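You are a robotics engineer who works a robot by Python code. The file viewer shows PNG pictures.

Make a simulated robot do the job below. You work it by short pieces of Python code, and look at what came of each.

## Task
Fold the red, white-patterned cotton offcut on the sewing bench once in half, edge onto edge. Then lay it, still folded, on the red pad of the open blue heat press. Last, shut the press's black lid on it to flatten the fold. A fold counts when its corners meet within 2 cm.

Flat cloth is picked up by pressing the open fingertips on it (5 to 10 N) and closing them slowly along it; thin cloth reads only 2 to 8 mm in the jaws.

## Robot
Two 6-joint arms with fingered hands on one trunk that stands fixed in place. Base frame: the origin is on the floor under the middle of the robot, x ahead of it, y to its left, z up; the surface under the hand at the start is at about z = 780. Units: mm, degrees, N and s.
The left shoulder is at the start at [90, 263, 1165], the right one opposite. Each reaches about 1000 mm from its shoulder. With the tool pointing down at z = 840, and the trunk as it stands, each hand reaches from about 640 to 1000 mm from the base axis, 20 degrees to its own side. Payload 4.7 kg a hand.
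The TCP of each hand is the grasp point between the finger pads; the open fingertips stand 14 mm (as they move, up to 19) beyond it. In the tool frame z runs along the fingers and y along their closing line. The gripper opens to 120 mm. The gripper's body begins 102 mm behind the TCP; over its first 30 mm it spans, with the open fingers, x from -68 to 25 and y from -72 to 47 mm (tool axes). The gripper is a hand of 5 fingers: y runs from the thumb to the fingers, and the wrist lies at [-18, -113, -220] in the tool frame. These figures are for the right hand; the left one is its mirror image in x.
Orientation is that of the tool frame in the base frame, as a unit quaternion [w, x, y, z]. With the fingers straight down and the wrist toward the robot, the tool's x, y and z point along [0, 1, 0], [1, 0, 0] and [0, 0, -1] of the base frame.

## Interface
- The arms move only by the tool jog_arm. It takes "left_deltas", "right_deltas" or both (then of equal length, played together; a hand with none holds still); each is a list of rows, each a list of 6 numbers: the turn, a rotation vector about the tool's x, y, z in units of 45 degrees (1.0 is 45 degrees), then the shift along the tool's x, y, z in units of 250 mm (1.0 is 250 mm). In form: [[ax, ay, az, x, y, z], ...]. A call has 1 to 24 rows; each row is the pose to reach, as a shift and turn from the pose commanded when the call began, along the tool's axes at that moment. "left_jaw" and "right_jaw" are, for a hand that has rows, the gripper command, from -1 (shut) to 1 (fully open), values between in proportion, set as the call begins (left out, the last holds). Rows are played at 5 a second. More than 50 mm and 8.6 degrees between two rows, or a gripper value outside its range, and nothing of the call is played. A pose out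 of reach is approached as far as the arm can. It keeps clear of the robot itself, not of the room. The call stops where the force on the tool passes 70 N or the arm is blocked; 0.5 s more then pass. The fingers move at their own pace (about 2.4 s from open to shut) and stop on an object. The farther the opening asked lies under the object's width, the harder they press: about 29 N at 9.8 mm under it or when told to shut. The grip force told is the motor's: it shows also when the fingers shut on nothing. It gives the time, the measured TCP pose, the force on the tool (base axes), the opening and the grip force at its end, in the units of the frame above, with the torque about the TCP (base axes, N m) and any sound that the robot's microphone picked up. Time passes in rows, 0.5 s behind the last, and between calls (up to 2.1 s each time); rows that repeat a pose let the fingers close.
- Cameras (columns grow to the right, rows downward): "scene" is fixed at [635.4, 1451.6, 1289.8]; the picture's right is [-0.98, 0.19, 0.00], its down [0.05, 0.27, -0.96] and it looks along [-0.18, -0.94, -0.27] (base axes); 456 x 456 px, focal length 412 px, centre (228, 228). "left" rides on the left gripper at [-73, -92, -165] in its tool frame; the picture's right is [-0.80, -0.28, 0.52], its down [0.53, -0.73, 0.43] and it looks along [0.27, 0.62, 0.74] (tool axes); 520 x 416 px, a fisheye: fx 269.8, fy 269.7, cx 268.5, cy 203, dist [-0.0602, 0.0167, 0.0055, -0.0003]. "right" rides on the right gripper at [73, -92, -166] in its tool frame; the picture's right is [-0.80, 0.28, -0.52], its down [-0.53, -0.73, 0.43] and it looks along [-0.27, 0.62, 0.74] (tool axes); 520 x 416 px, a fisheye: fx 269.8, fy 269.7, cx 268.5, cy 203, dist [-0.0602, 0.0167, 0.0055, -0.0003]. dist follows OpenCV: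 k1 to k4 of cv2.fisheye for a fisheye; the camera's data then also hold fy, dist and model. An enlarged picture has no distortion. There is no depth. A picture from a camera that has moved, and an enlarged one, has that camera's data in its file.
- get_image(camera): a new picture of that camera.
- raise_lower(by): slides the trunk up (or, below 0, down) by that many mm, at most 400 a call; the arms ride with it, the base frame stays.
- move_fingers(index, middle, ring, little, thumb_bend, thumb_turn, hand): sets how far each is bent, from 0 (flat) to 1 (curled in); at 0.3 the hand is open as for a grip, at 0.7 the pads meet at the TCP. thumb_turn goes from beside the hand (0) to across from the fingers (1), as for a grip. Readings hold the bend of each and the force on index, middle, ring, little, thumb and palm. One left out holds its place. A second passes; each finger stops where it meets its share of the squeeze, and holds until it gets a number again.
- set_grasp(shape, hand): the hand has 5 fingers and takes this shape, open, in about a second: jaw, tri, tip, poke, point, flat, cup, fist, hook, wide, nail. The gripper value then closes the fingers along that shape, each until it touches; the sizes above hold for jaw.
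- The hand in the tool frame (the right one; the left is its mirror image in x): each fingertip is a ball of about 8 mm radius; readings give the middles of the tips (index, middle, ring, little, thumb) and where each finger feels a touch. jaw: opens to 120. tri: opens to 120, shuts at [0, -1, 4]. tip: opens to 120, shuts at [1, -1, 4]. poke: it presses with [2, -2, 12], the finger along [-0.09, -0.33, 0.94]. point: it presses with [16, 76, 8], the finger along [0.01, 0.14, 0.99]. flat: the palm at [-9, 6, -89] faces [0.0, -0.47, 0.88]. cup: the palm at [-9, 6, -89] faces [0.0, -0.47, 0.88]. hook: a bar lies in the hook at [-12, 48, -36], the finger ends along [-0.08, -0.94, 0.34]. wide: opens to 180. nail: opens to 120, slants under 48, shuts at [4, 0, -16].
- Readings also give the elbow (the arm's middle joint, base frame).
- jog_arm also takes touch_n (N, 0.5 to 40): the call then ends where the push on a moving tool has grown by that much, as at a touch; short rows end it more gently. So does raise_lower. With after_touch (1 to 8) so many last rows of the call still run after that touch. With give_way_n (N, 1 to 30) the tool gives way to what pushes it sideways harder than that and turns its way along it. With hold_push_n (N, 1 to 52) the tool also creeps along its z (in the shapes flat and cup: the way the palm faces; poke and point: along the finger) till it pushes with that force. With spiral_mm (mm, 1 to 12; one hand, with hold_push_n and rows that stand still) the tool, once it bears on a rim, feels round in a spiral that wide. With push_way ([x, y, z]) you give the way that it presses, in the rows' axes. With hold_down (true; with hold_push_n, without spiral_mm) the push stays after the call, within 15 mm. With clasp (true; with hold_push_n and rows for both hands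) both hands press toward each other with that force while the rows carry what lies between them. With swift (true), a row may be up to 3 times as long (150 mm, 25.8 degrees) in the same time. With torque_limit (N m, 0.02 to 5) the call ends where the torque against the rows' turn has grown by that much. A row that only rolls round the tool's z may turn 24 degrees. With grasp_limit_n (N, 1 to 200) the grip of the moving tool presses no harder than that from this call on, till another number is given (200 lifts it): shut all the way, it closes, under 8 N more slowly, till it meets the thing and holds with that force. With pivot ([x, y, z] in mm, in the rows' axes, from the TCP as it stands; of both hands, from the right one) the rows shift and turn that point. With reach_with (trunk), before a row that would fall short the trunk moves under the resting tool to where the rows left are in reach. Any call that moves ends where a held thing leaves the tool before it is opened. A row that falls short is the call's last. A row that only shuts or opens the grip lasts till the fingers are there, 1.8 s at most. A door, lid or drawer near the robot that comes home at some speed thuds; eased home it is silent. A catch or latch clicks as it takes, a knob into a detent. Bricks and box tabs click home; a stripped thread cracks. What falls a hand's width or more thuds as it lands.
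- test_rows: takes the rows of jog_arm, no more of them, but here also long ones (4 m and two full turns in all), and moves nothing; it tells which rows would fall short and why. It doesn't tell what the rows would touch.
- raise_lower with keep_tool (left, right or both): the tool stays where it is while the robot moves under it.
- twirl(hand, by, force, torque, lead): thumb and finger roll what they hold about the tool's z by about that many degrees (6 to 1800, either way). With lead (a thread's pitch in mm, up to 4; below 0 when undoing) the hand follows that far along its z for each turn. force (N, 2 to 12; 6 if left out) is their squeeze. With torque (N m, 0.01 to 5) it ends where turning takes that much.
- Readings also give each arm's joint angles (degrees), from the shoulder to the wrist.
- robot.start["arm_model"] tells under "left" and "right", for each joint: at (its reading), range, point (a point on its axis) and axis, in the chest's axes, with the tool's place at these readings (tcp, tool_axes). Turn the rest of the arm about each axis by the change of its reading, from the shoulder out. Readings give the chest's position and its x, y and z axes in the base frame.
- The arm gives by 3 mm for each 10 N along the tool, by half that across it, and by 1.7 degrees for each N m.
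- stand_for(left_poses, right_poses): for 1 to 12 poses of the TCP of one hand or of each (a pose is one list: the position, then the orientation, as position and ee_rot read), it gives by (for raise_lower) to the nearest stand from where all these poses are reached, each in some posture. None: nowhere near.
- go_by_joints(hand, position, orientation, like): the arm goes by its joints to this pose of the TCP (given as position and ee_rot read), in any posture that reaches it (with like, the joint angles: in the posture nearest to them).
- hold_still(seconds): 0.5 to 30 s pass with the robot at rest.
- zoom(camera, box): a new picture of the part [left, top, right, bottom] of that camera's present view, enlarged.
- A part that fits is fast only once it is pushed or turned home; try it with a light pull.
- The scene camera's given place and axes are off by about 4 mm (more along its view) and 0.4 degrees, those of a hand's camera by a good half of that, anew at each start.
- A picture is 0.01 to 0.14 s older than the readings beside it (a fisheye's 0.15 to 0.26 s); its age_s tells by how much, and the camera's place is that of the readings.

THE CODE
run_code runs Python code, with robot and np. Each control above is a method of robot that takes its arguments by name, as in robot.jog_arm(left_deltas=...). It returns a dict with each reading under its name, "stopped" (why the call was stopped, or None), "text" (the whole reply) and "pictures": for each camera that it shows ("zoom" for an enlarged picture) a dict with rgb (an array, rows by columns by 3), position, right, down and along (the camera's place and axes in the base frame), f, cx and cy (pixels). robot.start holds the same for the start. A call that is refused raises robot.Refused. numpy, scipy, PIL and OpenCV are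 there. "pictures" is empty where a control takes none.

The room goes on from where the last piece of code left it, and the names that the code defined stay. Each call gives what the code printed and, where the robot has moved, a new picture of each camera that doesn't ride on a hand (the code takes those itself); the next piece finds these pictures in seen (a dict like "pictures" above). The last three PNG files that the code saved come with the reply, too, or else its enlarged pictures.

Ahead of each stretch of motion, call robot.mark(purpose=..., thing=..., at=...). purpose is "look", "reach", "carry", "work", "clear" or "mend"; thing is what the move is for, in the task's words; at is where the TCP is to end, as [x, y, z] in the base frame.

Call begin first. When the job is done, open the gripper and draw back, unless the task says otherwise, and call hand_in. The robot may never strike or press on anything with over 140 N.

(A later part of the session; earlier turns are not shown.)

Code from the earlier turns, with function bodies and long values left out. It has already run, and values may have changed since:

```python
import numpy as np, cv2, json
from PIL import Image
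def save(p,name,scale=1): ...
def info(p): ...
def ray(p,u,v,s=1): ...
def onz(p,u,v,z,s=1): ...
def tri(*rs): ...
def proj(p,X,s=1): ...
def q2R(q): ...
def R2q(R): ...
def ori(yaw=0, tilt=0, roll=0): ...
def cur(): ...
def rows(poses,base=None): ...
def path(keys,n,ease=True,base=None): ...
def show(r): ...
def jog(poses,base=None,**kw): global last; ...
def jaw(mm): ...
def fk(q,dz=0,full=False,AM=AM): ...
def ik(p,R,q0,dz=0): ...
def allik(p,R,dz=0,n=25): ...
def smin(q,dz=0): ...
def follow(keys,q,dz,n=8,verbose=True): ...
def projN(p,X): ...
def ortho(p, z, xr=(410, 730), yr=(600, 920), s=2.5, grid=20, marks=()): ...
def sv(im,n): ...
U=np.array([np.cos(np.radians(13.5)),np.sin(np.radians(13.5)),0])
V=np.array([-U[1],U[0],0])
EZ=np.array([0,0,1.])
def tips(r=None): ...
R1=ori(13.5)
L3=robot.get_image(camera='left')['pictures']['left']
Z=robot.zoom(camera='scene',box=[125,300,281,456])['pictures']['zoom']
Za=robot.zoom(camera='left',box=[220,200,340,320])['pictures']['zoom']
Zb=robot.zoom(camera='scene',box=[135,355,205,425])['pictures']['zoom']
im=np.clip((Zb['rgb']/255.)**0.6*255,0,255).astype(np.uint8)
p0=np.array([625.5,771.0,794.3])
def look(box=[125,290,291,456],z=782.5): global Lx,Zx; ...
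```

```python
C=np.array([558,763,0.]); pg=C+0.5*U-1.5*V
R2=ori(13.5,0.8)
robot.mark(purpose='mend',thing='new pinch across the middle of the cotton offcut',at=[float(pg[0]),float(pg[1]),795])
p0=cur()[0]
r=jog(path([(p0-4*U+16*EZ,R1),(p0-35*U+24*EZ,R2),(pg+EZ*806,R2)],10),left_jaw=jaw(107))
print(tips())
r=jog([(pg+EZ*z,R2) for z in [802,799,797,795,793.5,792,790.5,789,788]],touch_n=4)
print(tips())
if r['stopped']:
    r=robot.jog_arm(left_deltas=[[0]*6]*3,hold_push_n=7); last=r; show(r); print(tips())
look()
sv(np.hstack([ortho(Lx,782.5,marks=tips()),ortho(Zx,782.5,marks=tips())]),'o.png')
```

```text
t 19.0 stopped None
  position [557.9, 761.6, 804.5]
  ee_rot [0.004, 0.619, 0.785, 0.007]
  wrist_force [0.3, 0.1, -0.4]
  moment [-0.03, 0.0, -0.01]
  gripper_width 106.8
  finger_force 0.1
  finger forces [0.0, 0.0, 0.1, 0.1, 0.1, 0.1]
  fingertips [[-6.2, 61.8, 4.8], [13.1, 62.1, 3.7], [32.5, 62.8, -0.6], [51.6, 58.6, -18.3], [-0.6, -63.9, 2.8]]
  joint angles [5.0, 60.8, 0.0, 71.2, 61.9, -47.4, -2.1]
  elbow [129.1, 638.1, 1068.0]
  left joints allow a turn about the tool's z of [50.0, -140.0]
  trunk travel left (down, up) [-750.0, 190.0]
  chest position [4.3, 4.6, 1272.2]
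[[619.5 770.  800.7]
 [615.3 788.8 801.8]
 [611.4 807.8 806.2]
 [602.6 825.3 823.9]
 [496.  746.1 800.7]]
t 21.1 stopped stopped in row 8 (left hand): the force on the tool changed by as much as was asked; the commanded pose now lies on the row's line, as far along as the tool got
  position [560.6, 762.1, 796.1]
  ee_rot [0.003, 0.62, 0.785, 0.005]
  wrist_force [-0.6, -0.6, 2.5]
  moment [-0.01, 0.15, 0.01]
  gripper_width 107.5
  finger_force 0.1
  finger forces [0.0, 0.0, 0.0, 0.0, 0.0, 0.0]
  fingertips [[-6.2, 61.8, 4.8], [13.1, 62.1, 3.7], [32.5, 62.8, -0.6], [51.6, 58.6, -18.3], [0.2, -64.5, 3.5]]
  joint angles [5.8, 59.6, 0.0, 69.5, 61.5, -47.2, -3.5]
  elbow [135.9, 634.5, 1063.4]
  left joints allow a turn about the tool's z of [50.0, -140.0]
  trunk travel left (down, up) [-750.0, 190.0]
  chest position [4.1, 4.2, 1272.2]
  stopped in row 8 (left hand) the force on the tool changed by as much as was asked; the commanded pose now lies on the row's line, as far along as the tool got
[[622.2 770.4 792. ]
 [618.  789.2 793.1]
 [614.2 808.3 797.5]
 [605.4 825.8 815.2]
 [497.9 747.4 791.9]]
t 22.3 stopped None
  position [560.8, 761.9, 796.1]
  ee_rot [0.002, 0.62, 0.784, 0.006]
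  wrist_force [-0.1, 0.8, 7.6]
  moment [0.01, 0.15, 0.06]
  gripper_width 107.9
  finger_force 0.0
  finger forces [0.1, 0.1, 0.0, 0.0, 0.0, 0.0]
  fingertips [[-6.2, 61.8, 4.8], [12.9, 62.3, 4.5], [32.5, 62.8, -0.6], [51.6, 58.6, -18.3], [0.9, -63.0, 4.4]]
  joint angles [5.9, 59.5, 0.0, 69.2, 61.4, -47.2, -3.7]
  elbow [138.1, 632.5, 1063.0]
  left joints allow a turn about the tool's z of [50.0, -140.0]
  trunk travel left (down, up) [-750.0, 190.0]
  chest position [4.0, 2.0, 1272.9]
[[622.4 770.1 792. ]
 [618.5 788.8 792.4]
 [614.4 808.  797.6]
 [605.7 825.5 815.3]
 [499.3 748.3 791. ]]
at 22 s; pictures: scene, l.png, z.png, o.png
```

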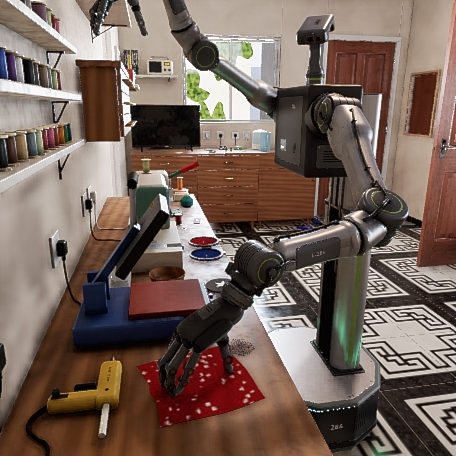

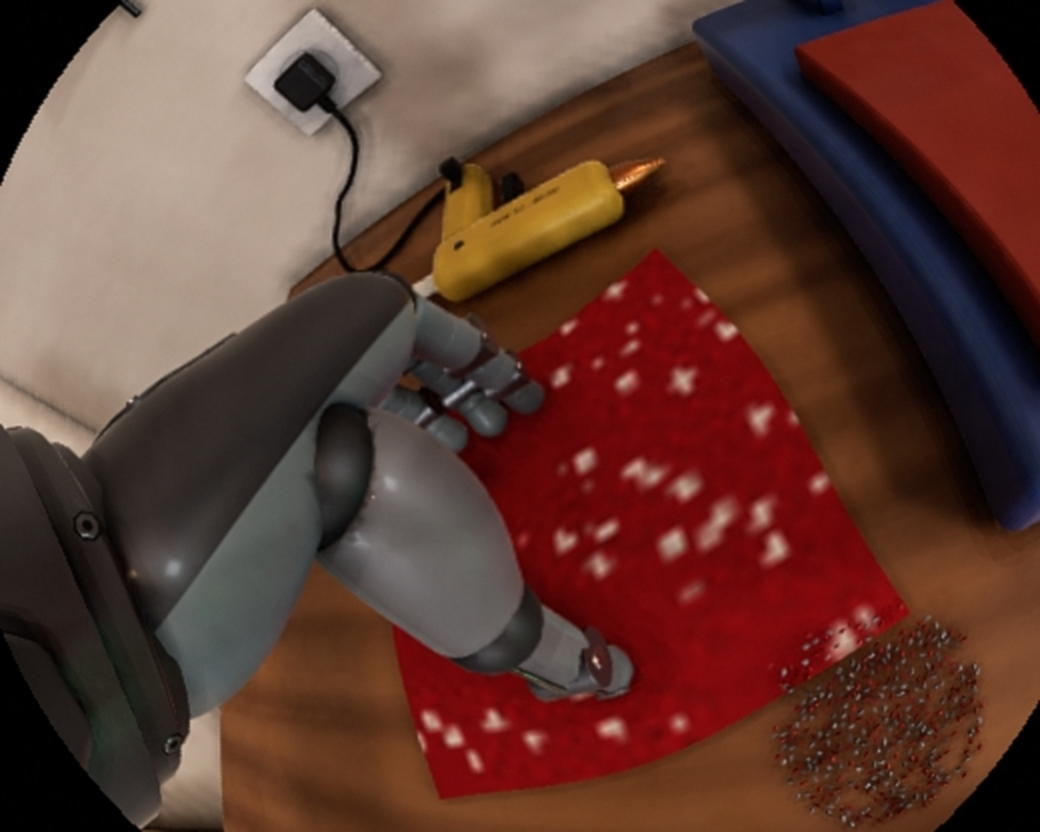

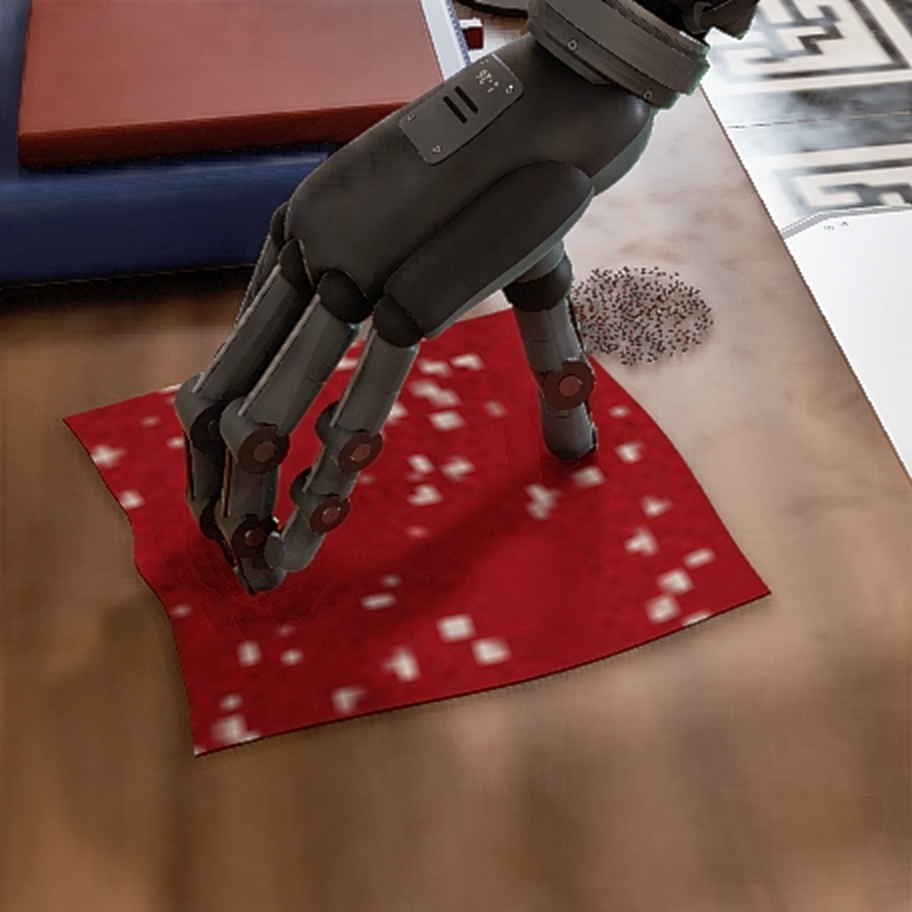

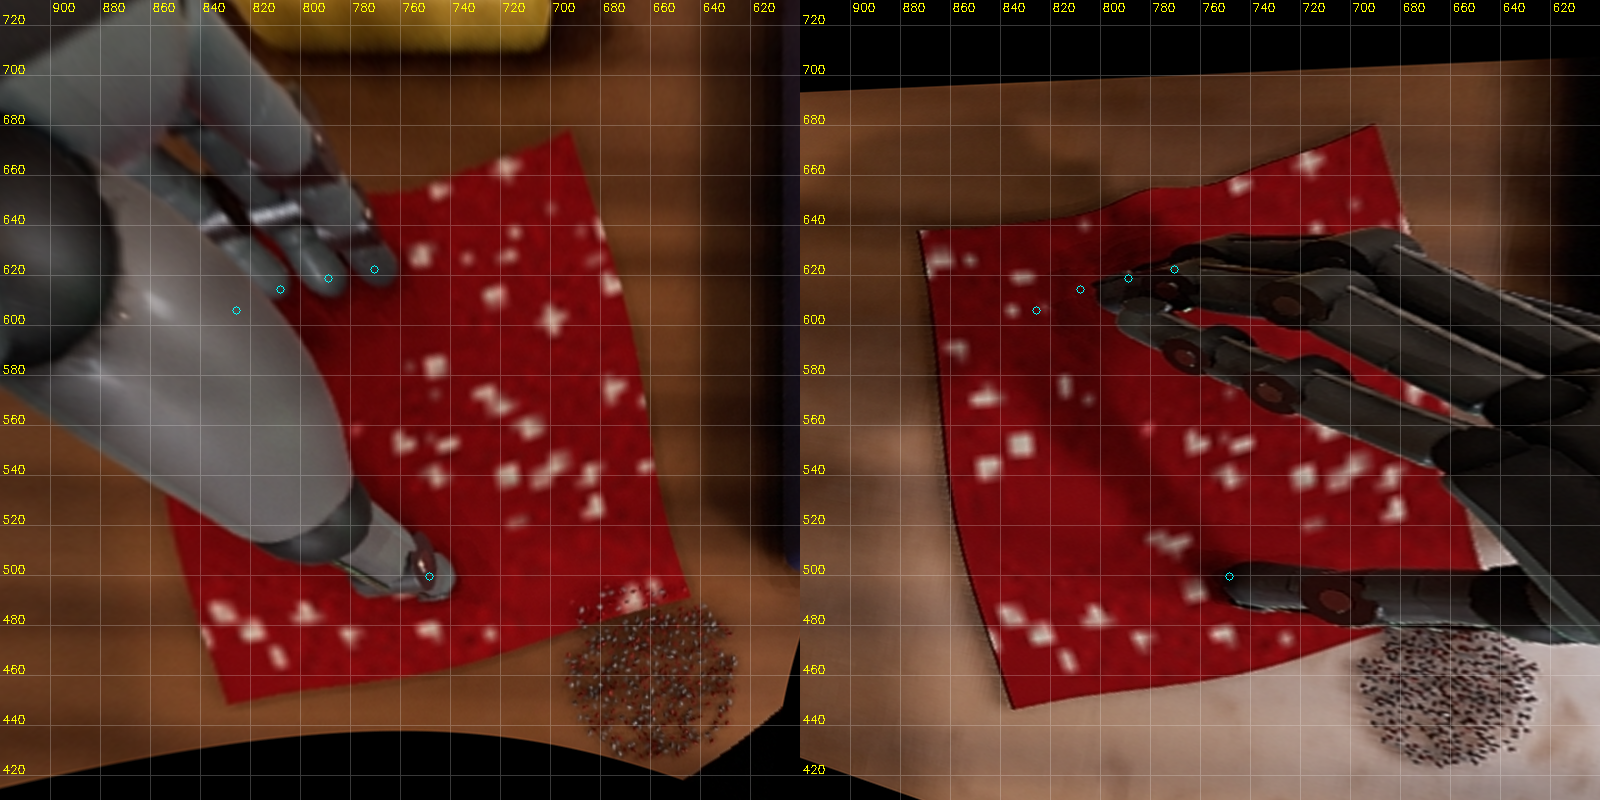

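```python
robot.mark(purpose='work',thing='pinch up the middle line of the cotton offcut',at=last['left_position'])
r=robot.jog_arm(left_deltas=[[0]*6]*8,hold_push_n=7,left_jaw=jaw(45)); last=r; show(r); print(tips())
look()
```

```text
t 24.6 stopped None
  position [561.3, 762.0, 793.9]
  ee_rot [0.006, 0.62, 0.785, 0.005]
  wrist_force [1.3, 1.7, 6.7]
  moment [0.03, 0.0, -0.02]
  gripper_width 23.4
  finger_force 1.9
  finger forces [0.1, 0.0, 0.1, 0.1, 0.1, 0.1]
  fingertips [[-6.4, 14.3, 3.6], [13.1, 15.9, 4.6], [33.1, 13.1, -0.1], [50.4, 14.8, -14.9], [0.4, -17.1, 1.1]]
  joint angles [5.8, 59.5, 0.0, 69.1, 62.1, -46.9, -4.0]
  elbow [136.3, 633.0, 1060.8]
  left joints allow a turn about the tool's z of [50.0, -140.0]
  trunk travel left (down, up) [-750.0, 190.0]
  chest position [4.9, 3.7, 1273.9]
[[576.7 759.1 790.5]
 [573.8 778.4 789.5]
 [566.4 797.2 794.1]
 [563.8 814.5 808.9]
 [544.6 758.4 792.5]]
at 25 s; pictures: scene, l.png, z.png
```

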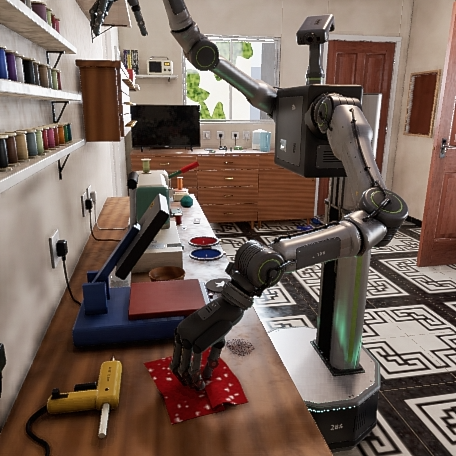

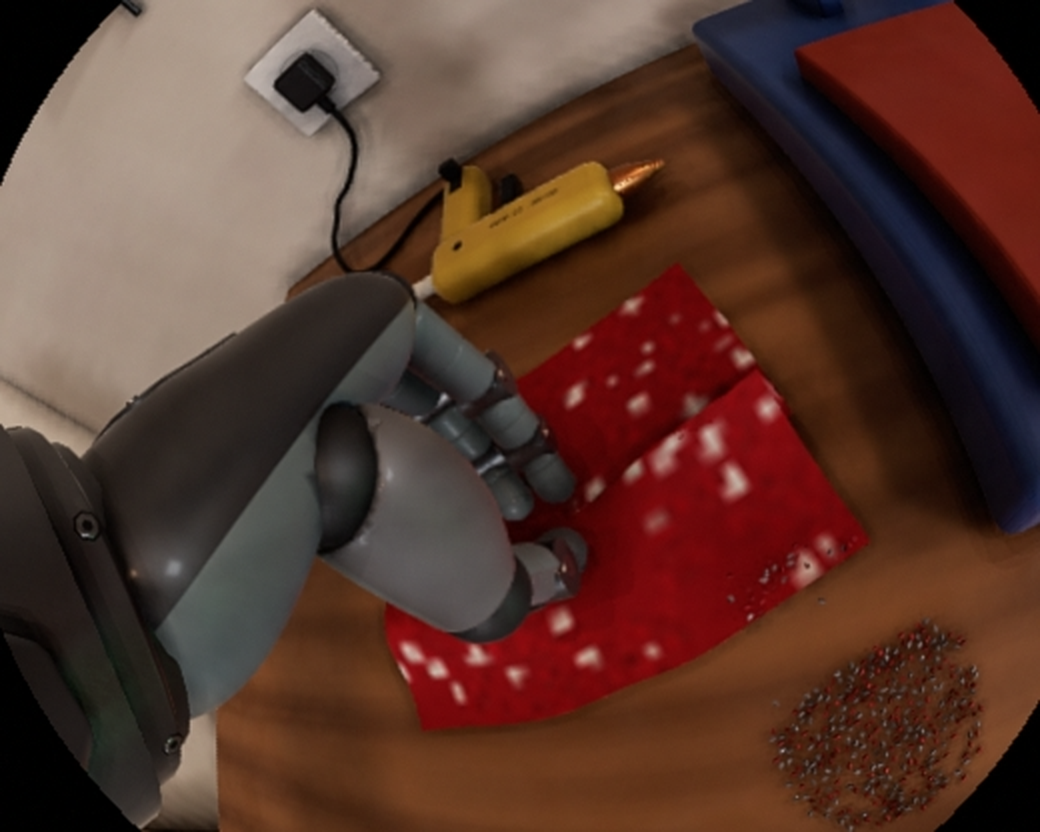

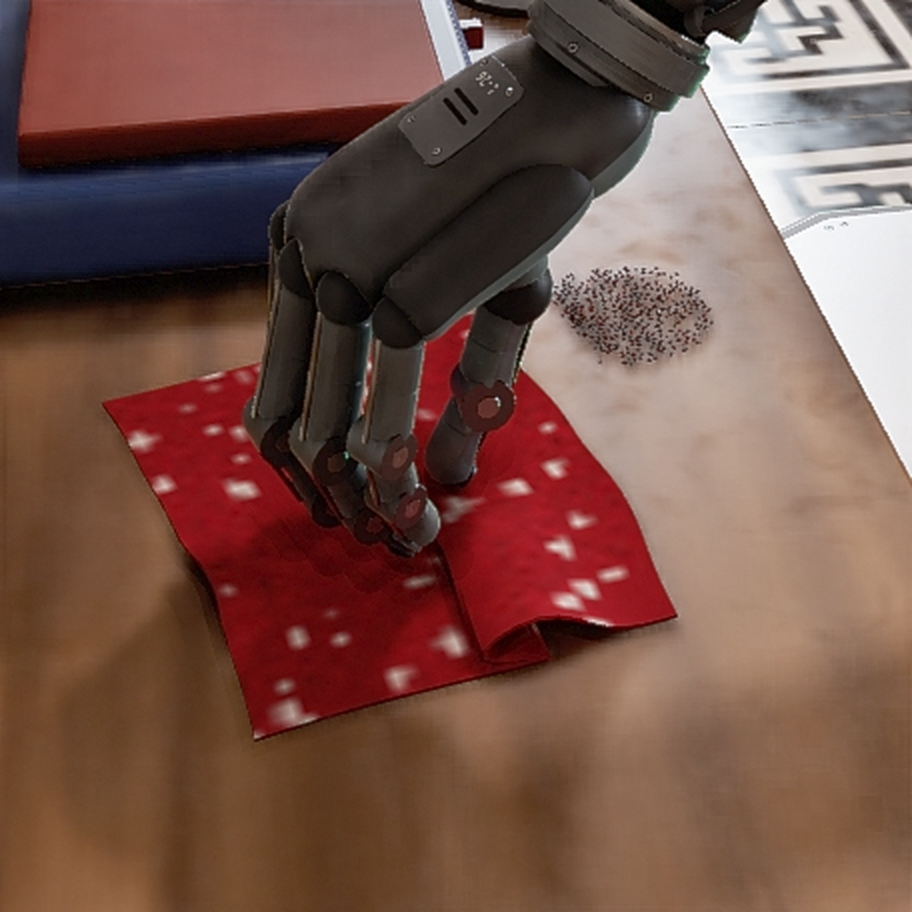

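```python
def zoomsave(cam,box,name,g=0.6):
    Z=robot.zoom(camera=cam,box=box)['pictures']['zoom']
    im=np.clip((Z['rgb']/255.)**g*255,0,255).astype(np.uint8); Image.fromarray(im).resize((Z['rgb'].shape[1]*2,Z['rgb'].shape[0]*2),Image.LANCZOS).save(name); return Z
Za=zoomsave('left',[230,150,410,330],'a.png',.7)
Zb=zoomsave('scene',[175,355,251,431],'b.png')
sv(np.hstack([ortho(Lx,782.5,marks=tips()),ortho(Zx,782.5,marks=tips())]),'o.png')
```

```text
at 25 s; pictures: a.png, b.png, o.png
```

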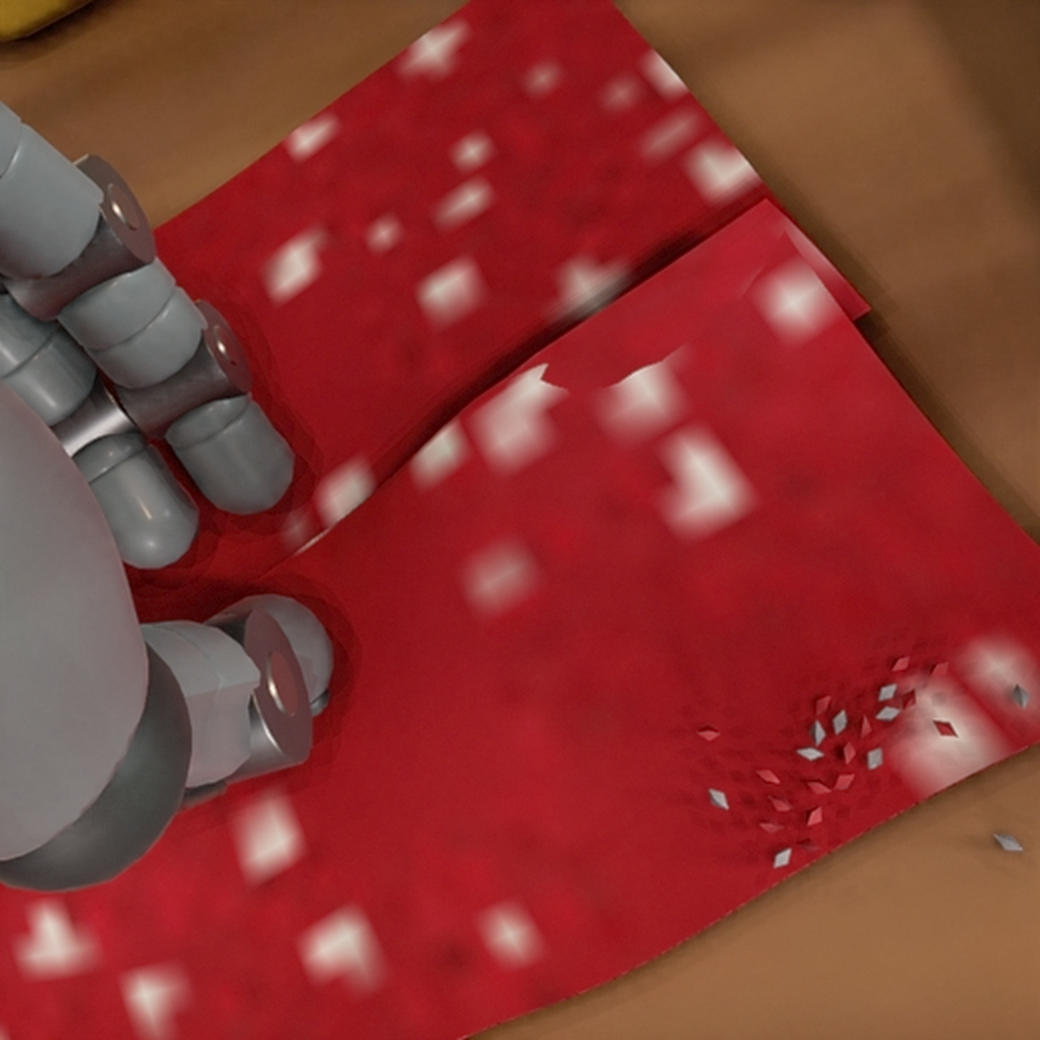

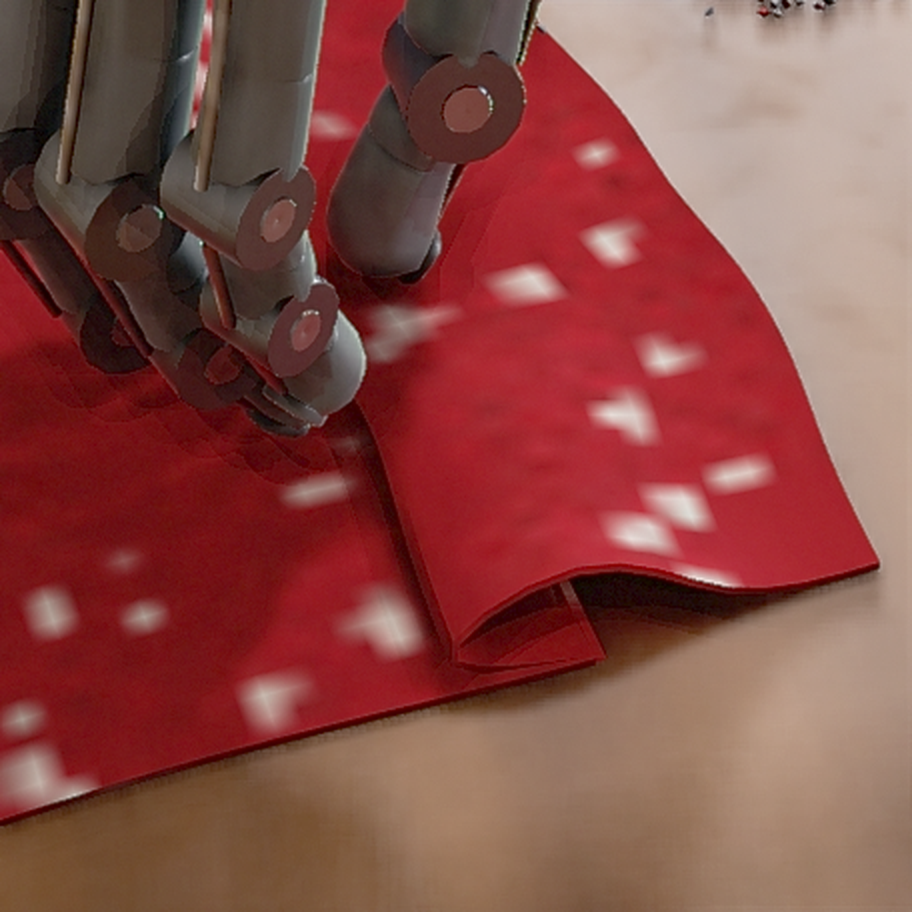

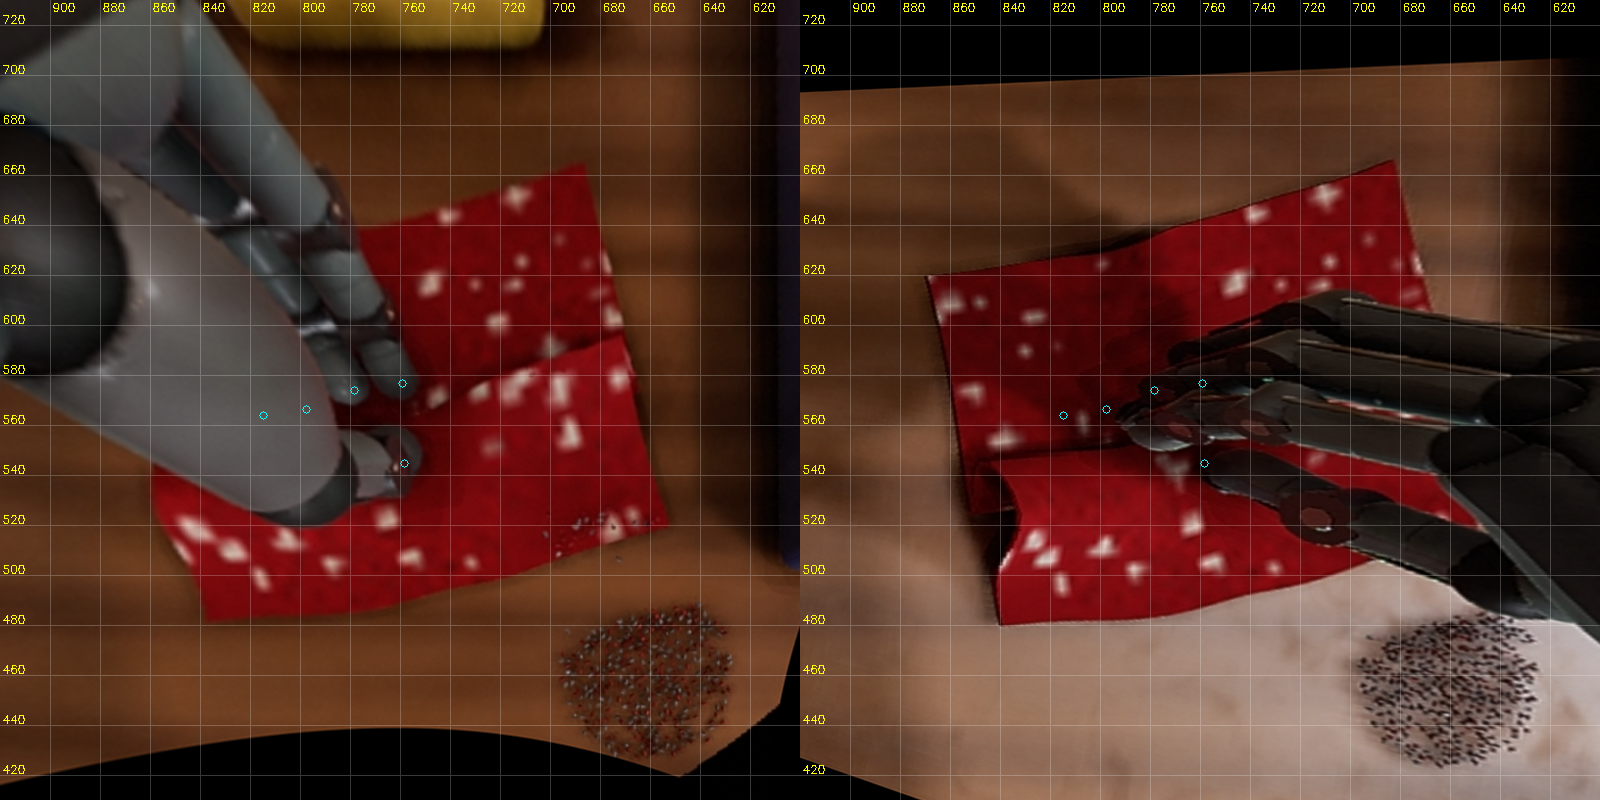

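```python
import time, shutil, os
print(shutil.which('gcc'), shutil.which('cc'), os.cpu_count())
for m in ['numba','matplotlib']:
    try: __import__(m); print(m,'ok')
    except Exception as e: print(m,'no')
```

```text
None None 2
numba no
matplotlib no
at 25 s; pictures: none, as the robot has not moved
```

```python
src=r'''
import numpy as np, cv2
class Cloth:
    def __init__(s,lg=20,diag='uni',N=9,a=24.7,seed=0,mu=0.6,muc=0.4,th=2.6,k=7e5):
        rg=np.random.default_rng(seed); s.N=N;s.mu=mu;s.muc=muc;s.th=th;s.k=k
        I,J=np.meshgrid(np.arange(N),np.arange(N),indexing='ij')
        x=np.stack([(4-I)*a,(J-4)*a,0*I],-1).reshape(-1,3).astype(float)   # row0 = far (+x)
        x[:,0]+=2.5*np.sin(x[:,1]/40+rg.uniform(0,6))+rg.normal(0,.3,N*N); x[:,1]+=2.5*np.sin(x[:,0]/40+rg.uniform(0,6))+rg.normal(0,.3,N*N)
        T=[]
        for i in range(N-1):
            for j in range(N-1):
                A,B,C,D=i*N+j,i*N+j+1,(i+1)*N+j+1,(i+1)*N+j
                if diag=='uni' or (i+j)%2==0: T+=[(A,B,C),(A,C,D)]
                else: T+=[(A,B,D),(B,C,D)]
        s.T=T=np.array(T); E={}
        for t in T:
            for q in range(3): E.setdefault(tuple(sorted((t[q],t[(q+1)%3]))),[]).append(t[(q+2)%3])
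        s.E=np.array(list(E)); s.L=np.linalg.norm(x[s.E[:,0]]-x[s.E[:,1]],axis=1)
        s.B=np.zeros((len(s.E),N*N)); s.B[np.arange(len(s.E)),s.E[:,0]]=1; s.B[np.arange(len(s.E)),s.E[:,1]]=-1
        D=lg**3*9810/a**2; Q=np.zeros((N*N,N*N)); cot=lambda u,v:u@v/np.linalg.norm(np.cross(u,v))
        for (i0,i1),o in E.items():
            if len(o)<2: continue
            i2,i3=o; e0=x[i1]-x[i0];e1=x[i2]-x[i0];e2=x[i3]-x[i0];e3=x[i2]-x[i1];e4=x[i3]-x[i1]
            c1,c2,c3,c4=cot(e0,e1),cot(e0,e2),cot(-e0,e3),cot(-e0,e4); K=np.array([c3+c4,c1+c2,-c1-c3,-c2-c4])
            Ar=.5*(np.linalg.norm(np.cross(e0,e1))+np.linalg.norm(np.cross(e0,e2))); ix=[i0,i1,i2,i3]
            Q[np.ix_(ix,ix)]+=D*np.outer(K,K)/Ar
        s.Q=Q; s.x=x; s.x0=x.copy(); s.v=np.zeros_like(x); s.n=0
        s.ok=np.linalg.norm(x[:,None,None]-x[T][None],axis=-1).min(-1)>1
        s.x[:,2]+=rg.uniform(0,.2,N*N)
    def closest(s,p,t):
        A,B,C=s.x[t[:,0]],s.x[t[:,1]],s.x[t[:,2]]; u=B-A;v=C-A;w=p-A
        d=lambda a,b:np.einsum('ij,ij->i',a,b)
        uu,uv,vv,wu,wv=d(u,u),d(u,v),d(v,v),d(w,u),d(w,v); den=uu*vv-uv*uv+1e-9
        b=(vv*wu-uv*wv)/den;c=(uu*wv-uv*wu)/den
        t1=np.clip(wu/uu,0,1);t2=np.clip(wv/vv,0,1);t3=np.clip((wv-wu-uv+uu)/(uu+vv-2*uv),0,1);z=0*t1
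        bb=np.stack([b,t1,z,1-t3],1);cc=np.stack([c,z,t2,t3],1)
        q=bb*bb*uu[:,None]+2*bb*cc*uv[:,None]+cc*cc*vv[:,None]-2*bb*wu[:,None]-2*cc*wv[:,None]
        q[(b<0)|(c<0)|(b+c>1),0]=1e18; m=q.argmin(1); r=np.arange(len(m)); b=bb[r,m];c=cc[r,m]
        return np.stack([1-b-c,b,c],1), w-b[:,None]*u-c[:,None]*v
    def run(s,dur,pins=None,balls=None,dt=4e-4,muf=0.8):
        n=int(dur/dt)
        for it in range(n):
            x,v=s.x,s.v; tt=(it+1)/n
            d=s.B@x; l=np.linalg.norm(d,axis=1); d/=l[:,None]
            f=s.k*(l-s.L)+120*np.einsum('ij,ij->i',s.B@v,d)
            F=-s.B.T@(d*f[:,None])-s.Q@x-8*v; F[:,2]-=9810
            if s.n%25==0 or it==0:
                cen=x[s.T].mean(1); pi,ti=np.nonzero((np.linalg.norm(x[:,None]-cen[None],axis=-1)<26)&s.ok)
                if len(pi):
                    w,r=s.closest(x[pi],s.T[ti]); m=np.linalg.norm(r,axis=1)<s.th+4; pi,ti=pi[m],ti[m]
                s.pi,s.ti=pi,ti
            if len(s.pi):
                t=s.T[s.ti]; w,r=s.closest(x[s.pi],t); dist=np.linalg.norm(r,axis=1)+1e-9; m=dist<s.th
                if m.any():
                    t,w,nn,pi=t[m],w[m],r[m]/dist[m,None],s.pi[m]
                    vr=v[pi]-np.einsum('ij,ijk->ik',w,v[t]); vn=np.einsum('ij,ij->i',vr,nn); vt=vr-vn[:,None]*nn
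                    fn=np.maximum(6e4*(s.th-dist[m])-40*vn,0); sp=np.linalg.norm(vt,axis=1)+1e-9
                    ff=nn*fn[:,None]-vt*(np.minimum(s.muc*fn/sp,150))[:,None]
                    np.add.at(F,pi,ff); np.add.at(F,t.ravel(),(-w[:,:,None]*ff[:,None,:]).reshape(-1,3))
            if balls is not None:
                P=np.array(balls(tt),float); Vb=(P-np.array(balls(tt-1/n),float))/dt
                if it%25==0:
                    bi,bt=np.nonzero(np.linalg.norm(P[:,None]-x[s.T].mean(1)[None],axis=-1)<34)
                if len(bi):
                    t=s.T[bt]; w,r=s.closest(P[bi],t); dist=np.linalg.norm(r,axis=1)+1e-9; m=dist<9.3
                    if m.any():
                        t,w,nn=t[m],w[m],r[m]/dist[m,None]; vr=Vb[bi[m]]-np.einsum('ij,ijk->ik',w,v[t]); vn=np.einsum('ij,ij->i',vr,nn); vt=vr-vn[:,None]*nn
                        fn=np.maximum(3e5*(9.3-dist[m])-60*vn,0); sp=np.linalg.norm(vt,axis=1)+1e-9
                        ff=nn*fn[:,None]-vt*(np.minimum(muf*fn/sp,500))[:,None]
                        np.add.at(F,t.ravel(),(-w[:,:,None]*ff[:,None,:]).reshape(-1,3))
            v+=dt*F
            if pins is not None:
                for i,p in pins(tt).items(): v[i]=(np.array(p)-x[i])*200
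            pen=-(x[:,2]+dt*v[:,2]); m=pen>0
            if m.any():
                dv=pen[m]/dt; v[m,2]+=dv; sp=np.linalg.norm(v[m,:2],axis=1)+1e-9; v[m,:2]*=np.maximum(0,1-s.mu*dv/sp)[:,None]
            x+=dt*v; s.n+=1
    def draw(s,az=20,el=35,c=(0,0,30),sz=260,sc=1.0,txt=''):
        az,el=np.radians([az,el]); r=np.array([-np.cos(az),np.sin(az),0]); f=np.array([-np.sin(az)*np.cos(el),-np.cos(az)*np.cos(el),-np.sin(el)]); dn=np.cross(f,r)
        im=np.full((sz,sz,3),235,np.uint8); X=s.x-np.array(c); uv=np.c_[X@r,X@dn]*sc+sz/2; dep=X@f
        for t in s.T[np.argsort(-dep[s.T].mean(1))]:
            n=np.cross(X[t[1]]-X[t[0]],X[t[2]]-X[t[0]]); n/=np.linalg.norm(n); sh=.55+.45*abs(n@np.array([.3,.4,.87]))
            col=np.array([230,60,60] if n@f<0 else [70,110,230])*sh; pts=uv[t].round().astype(np.int32)
            cv2.fillConvexPoly(im,pts,col.tolist()); cv2.polylines(im,[pts],True,(30,30,30),1)
        cv2.putText(im,txt,(3,12),0,.4,(0,0,0),1); return im
'''
open('cloth.py','w').write(src); exec(src)
def ss(t): t=min(max(t,0),1); return t*t*(3-2*t)
def finpins(row,c,tilt=0,col=4,g=1.6):
    # apex of the fin at 'row', base centre at c
    t=np.radians(tilt); up=np.array([-np.sin(t),0,np.cos(t)]); fw=np.array([np.cos(t),0,np.sin(t)]); c=np.array(c,float)
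    return {row*9+col:c+24.6*up,(row-1)*9+col:c+g*fw,(row+1)*9+col:c-g*fw}
def make_fin(cl,row,col=4):
    xa=cl.x[row*9+col].copy()
    def pins(t):
        h=24.7*np.sin(ss(t)*1.505); b=np.sqrt(24.7**2-h*h)
        return {row*9+col:xa+[0,0,h],(row-1)*9+col:xa+[b,0,0],(row+1)*9+col:xa-[b,0,0]}
    cl.run(0.6,pins); return xa
t0=time.time(); rowsim=[]
for lg,dg in [(15,'uni'),(22,'uni'),(18,'alt')]:
    cl=Cloth(lg,dg); xa=make_fin(cl,4); ims=[cl.draw(txt=f'{lg} {dg}')]
    cl.run(1.0,lambda t:finpins(4,xa+[0,0,95*ss(t)])); cl.run(.3,lambda t:finpins(4,xa+[0,0,95])); ims+=[cl.draw(c=(0,0,50)),cl.draw(az=90,el=5,c=(0,0,50))]
    cl.run(1.3,lambda t:finpins(4,xa+[110*ss(t),0,95-92*ss(t)])); ims+=[cl.draw(c=(70,0,0))]
    cl.run(.4,lambda t:finpins(4,xa+[110,0,3],tilt=-60*t)); cl.run(.6); ims+=[cl.draw(az=90,el=89,c=(70,0,0),txt='%.0f %.0f'%(np.linalg.norm(cl.x[0]-cl.x[72]),np.linalg.norm(cl.x[8]-cl.x[80])))]
    rowsim.append(np.hstack(ims)); print(time.time()-t0)
sv(np.vstack(rowsim),'sim.png')
```

```text
4.599691867828369
9.12899923324585
14.143670558929443
at 25 s; pictures: sim.png
```

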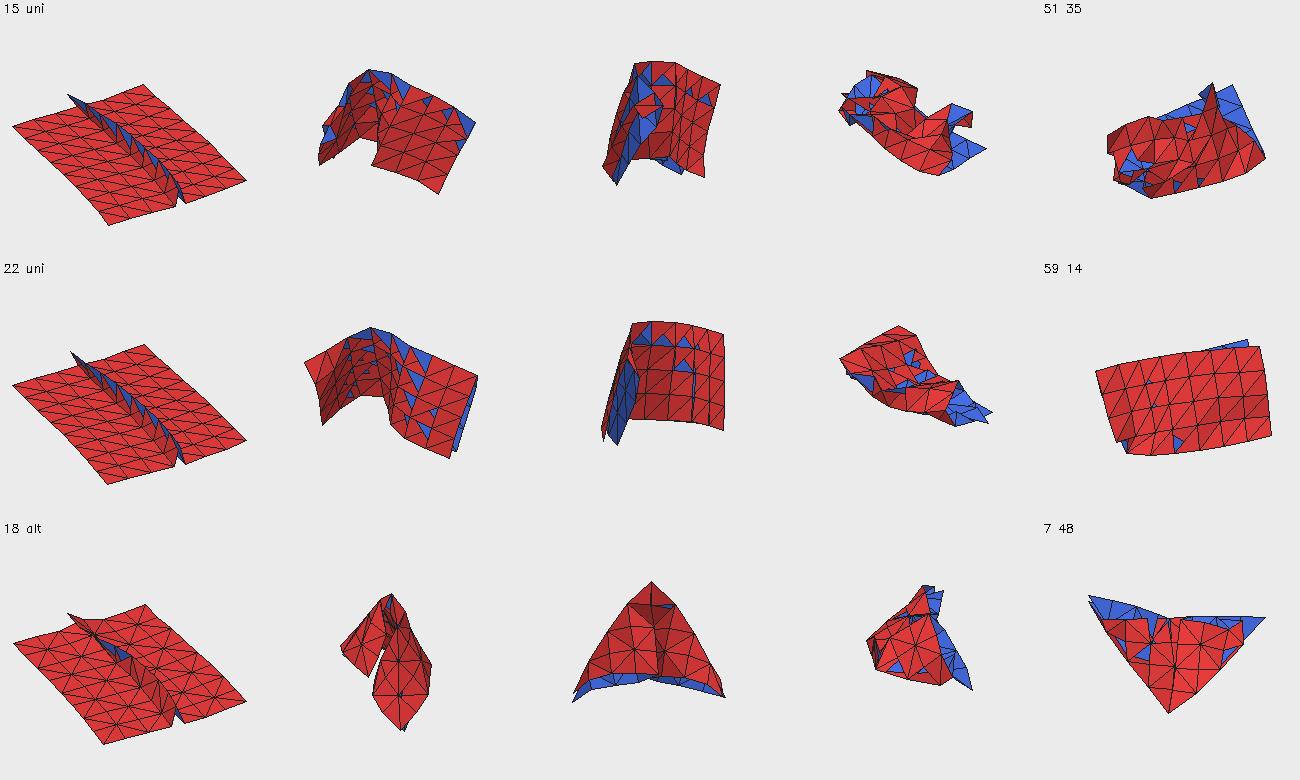

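```python
src2=src.replace("""        s.ok=np.linalg.norm(x[:,None,None]-x[T][None],axis=-1).min(-1)>1
""","""        s.W=np.vstack([np.eye(N*N),np.abs(s.B)/2]); s.ok=((s.W>0).astype(float)[:,T].sum(-1)==0)
""").replace("pi,ti=np.nonzero((np.linalg.norm(x[:,None]-cen[None],axis=-1)<26)&s.ok)","xs=s.W@x; pi,ti=np.nonzero((((xs**2).sum(1)[:,None]+(cen**2).sum(1)[None]-2*xs@cen.T)<22**2)&s.ok)")\
.replace("w,r=s.closest(x[pi],s.T[ti]); m=np.linalg.norm(r,axis=1)<s.th+4; pi,ti=pi[m],ti[m]","w,r=s.closest(xs[pi],s.T[ti]); m=np.linalg.norm(r,axis=1)<s.th+5; pi,ti=pi[m],ti[m]; tt_=s.T[ti]; nr=np.cross(x[tt_[:,1]]-x[tt_[:,0]],x[tt_[:,2]]-x[tt_[:,0]])")\
.replace("w,r=s.closest(x[s.pi],t)","w,r=s.closest((s.W@x)[s.pi],t)").replace("vr=v[pi]-np","vr=(s.W@v)[pi]-np")\
.replace("np.add.at(F,pi,ff);","F+=s.W[pi].T@ff;").replace("6e4*(s.th-dist[m])-40*vn","5e4*(s.th-dist[m])-25*vn").replace("s.muc*fn/sp,150","s.muc*fn/sp,60").replace("th=2.6","th=3.2")
exec(src2)
def cerr(cl): return '%.0f %.0f'%(np.linalg.norm(cl.x[0]-cl.x[72]),np.linalg.norm(cl.x[8]-cl.x[80]))
def S1(cl,H=90,over=0,dur=2.0,endz=12):
    a=cl.x[8*9+4].copy(); b=cl.x[7*9+4].copy(); tgt=cl.x[4].copy(); ims=[]
    L=tgt[0]-a[0]+over
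    def st(s):  # s 0..1 ; edge vertex and its inner neighbour
        ang=np.pi*s; p=a+[L/2*(1-np.cos(ang)),0,H*np.sin(ang)+endz*s]
        th=np.radians(min(60,500*s)+(150-60)*s); return {8*9+4:p,7*9+4:p+24.7*np.array([np.cos(th),0,-np.sin(th)])*np.array([1,1,min(1,p[2]/max(24.7*np.sin(th),1e-6))])}
    cl.run(dur/2,lambda t:st(.5*t)); ims.append(cl.draw())
    cl.run(dur/4,lambda t:st(.5+.25*t)); ims.append(cl.draw())
    cl.run(dur/4,lambda t:st(.75+.25*t)); ims.append(cl.draw())
    cl.run(.5); ims.append(cl.draw(az=90,el=89,c=(40,0,0),txt=cerr(cl))); return ims
def S2(cl,H=65,dur=2.0,row=7):
    xa=make_fin(cl,row); L=-2*xa[0]-25; ims=[]
    def st(s): ang=np.pi*s; return finpins(row,xa+[L/2*(1-np.cos(ang)),0,H*np.sin(ang)+6*s],tilt=-30*s)
    cl.run(dur/2,lambda t:st(.5*t)); ims.append(cl.draw())
    cl.run(dur/4,lambda t:st(.5+.25*t)); ims.append(cl.draw())
    cl.run(dur/4,lambda t:st(.75+.25*t)); ims.append(cl.draw())
    cl.run(.5); ims.append(cl.draw(az=90,el=89,c=(40,0,0),txt=cerr(cl))); return ims
t0=time.time(); out=[]; folded={}
for lg,dg in [(13,'uni'),(18,'uni'),(24,'uni'),(18,'alt')]:
    cl=Cloth(lg,dg); a_=S1(cl); folded[lg,dg]=cl
    cl=Cloth(lg,dg); b_=S2(cl)
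    out.append(np.hstack([a_[0],a_[1],a_[3],b_[0],b_[1],b_[3]])); print(time.time()-t0)
sv(np.vstack(out),'sim.png')
```

```text
6.451446533203125
13.067510843276978
18.95524787902832
25.41055703163147
at 25 s; pictures: sim.png
```

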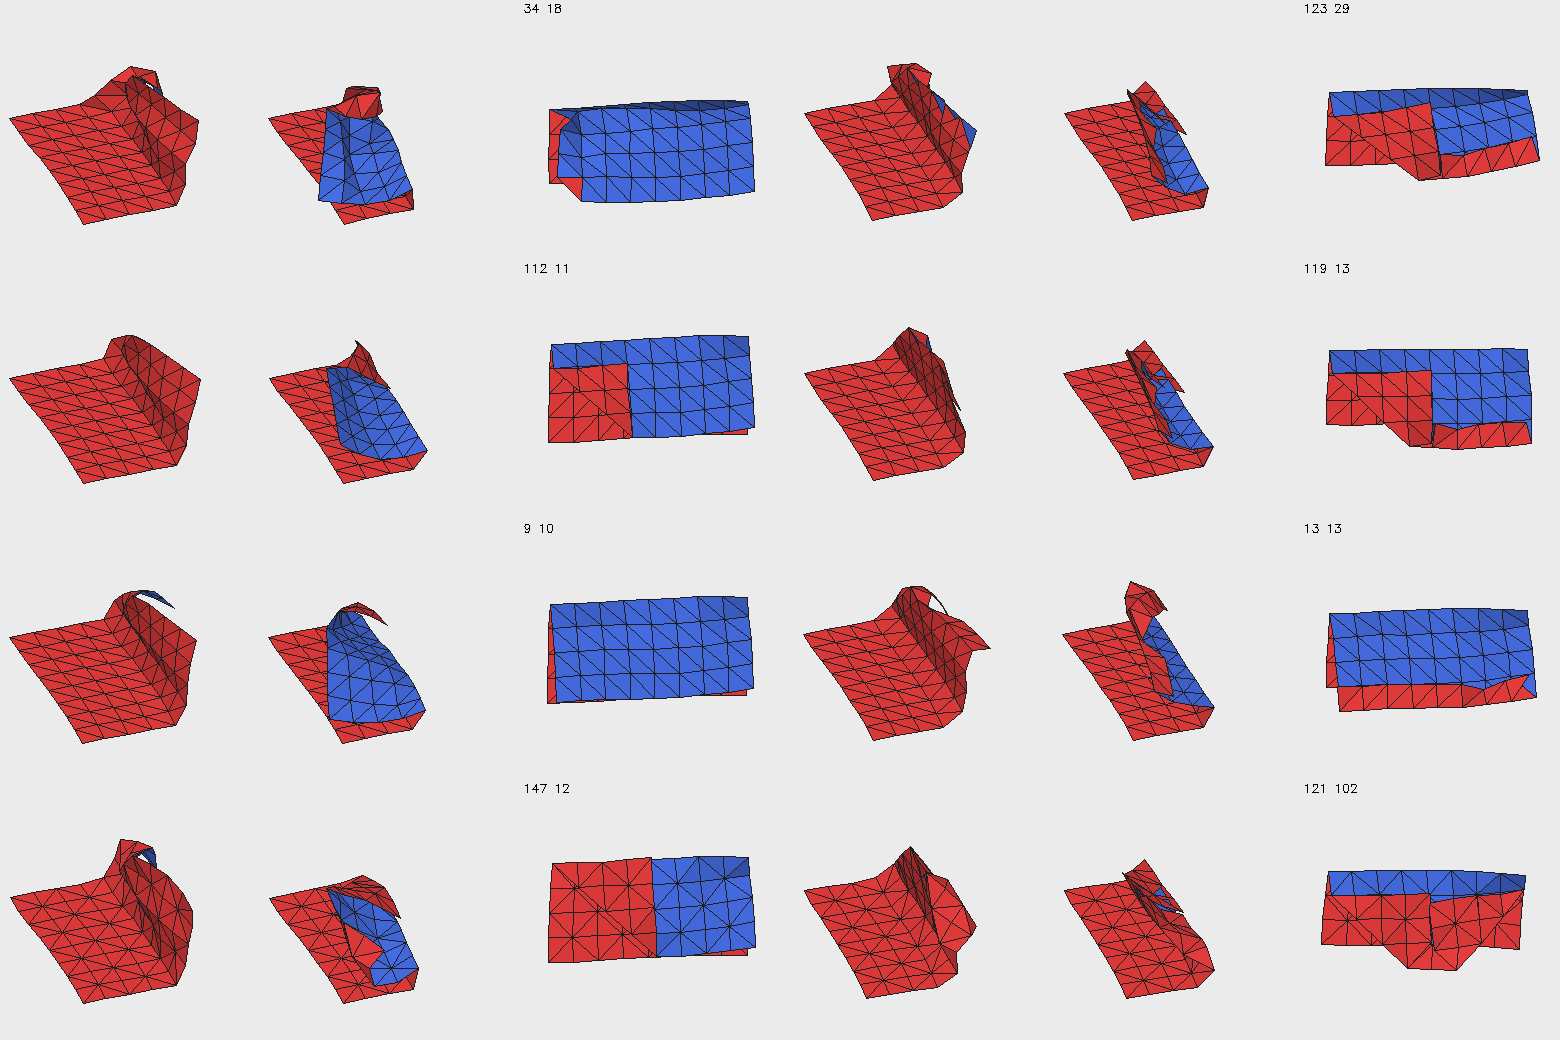

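```python
import copy
def CM(cl,dirn=1,H=92,dur=1.3):
    xa=make_fin(cl,4)
    cl.run(1.2,lambda t:finpins(4,xa+[0,0,H*ss(t)])); cl.run(.4,lambda t:finpins(4,xa+[0,0,H])); ims=[cl.draw(c=(0,0,50)),cl.draw(az=90,el=89,c=(0,0,50))]
    cl.run(dur,lambda t:finpins(4,xa+[dirn*120*ss(t),0,H-(H-4)*ss(t)],tilt=-dirn*30*t))
    cl.run(.2,lambda t:finpins(4,xa+[dirn*120,0,4],tilt=-dirn*(30+40*t))); cl.run(.5); ims+=[cl.draw(az=90,el=89,c=(dirn*80,0,0),txt=cerr(cl))]
    return ims
t0=time.time(); out=[]
for lg in [13,18,24,30]:
    a_=CM(Cloth(lg,'uni',seed=1)); b_=CM(Cloth(lg,'alt',seed=1)); out.append(np.hstack(a_+b_)); print(time.time()-t0)
sv(np.vstack(out),'sim.png')
```

```text
13.597280740737915
26.215973138809204
37.546125411987305
48.55782103538513
at 25 s; pictures: sim.png
```

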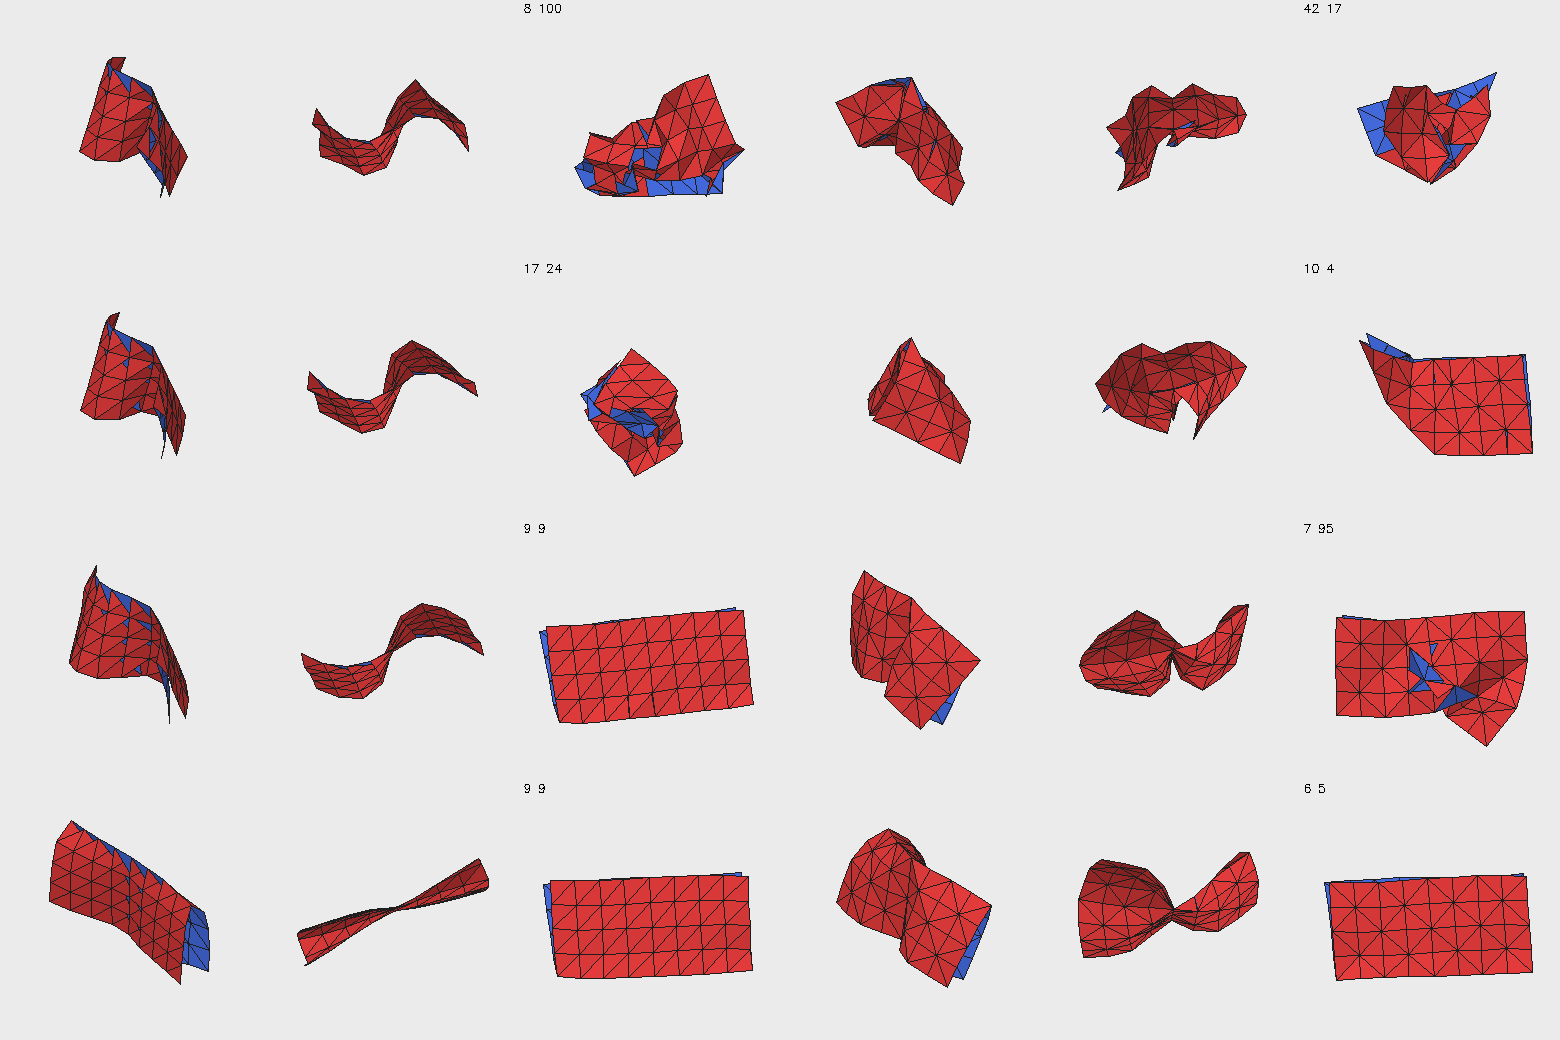

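```python
robot.mark(purpose='mend',thing='draw the pleat out of the cotton offcut',at=last['left_position'])
r=robot.jog_arm(left_deltas=[[0]*6]*10,hold_push_n=7,left_jaw=jaw(112)); last=r; show(r); print(tips())
look()
sv(np.hstack([ortho(Lx,782.5,marks=tips()),ortho(Zx,782.5,marks=tips())]),'o.png')
```

```text
t 28.5 stopped None
  position [559.4, 761.6, 794.1]
  ee_rot [0.005, 0.62, 0.784, 0.002]
  wrist_force [1.1, -0.6, 4.9]
  moment [-0.04, 0.17, 0.02]
  gripper_width 106.4
  finger_force 0.7
  finger forces [0.0, 0.0, 0.1, 0.0, 0.0, 0.1]
  fingertips [[-7.3, 57.7, 4.3], [12.4, 60.9, 5.2], [33.3, 55.0, -0.1], [49.5, 54.6, -15.8], [2.2, -61.1, 3.9]]
  joint angles [5.9, 59.7, 0.0, 69.2, 62.3, -47.4, -3.9]
  elbow [137.3, 631.7, 1063.0]
  left joints allow a turn about the tool's z of [50.0, -140.0]
  trunk travel left (down, up) [-750.0, 190.0]
  chest position [5.0, 3.7, 1273.9]
[[617.3 767.8 790.4]
 [615.9 787.7 789.4]
 [605.2 806.7 794.5]
 [601.  822.4 810.1]
 [499.5 749.6 789.6]]
at 29 s; pictures: scene, l.png, z.png, o.png
```

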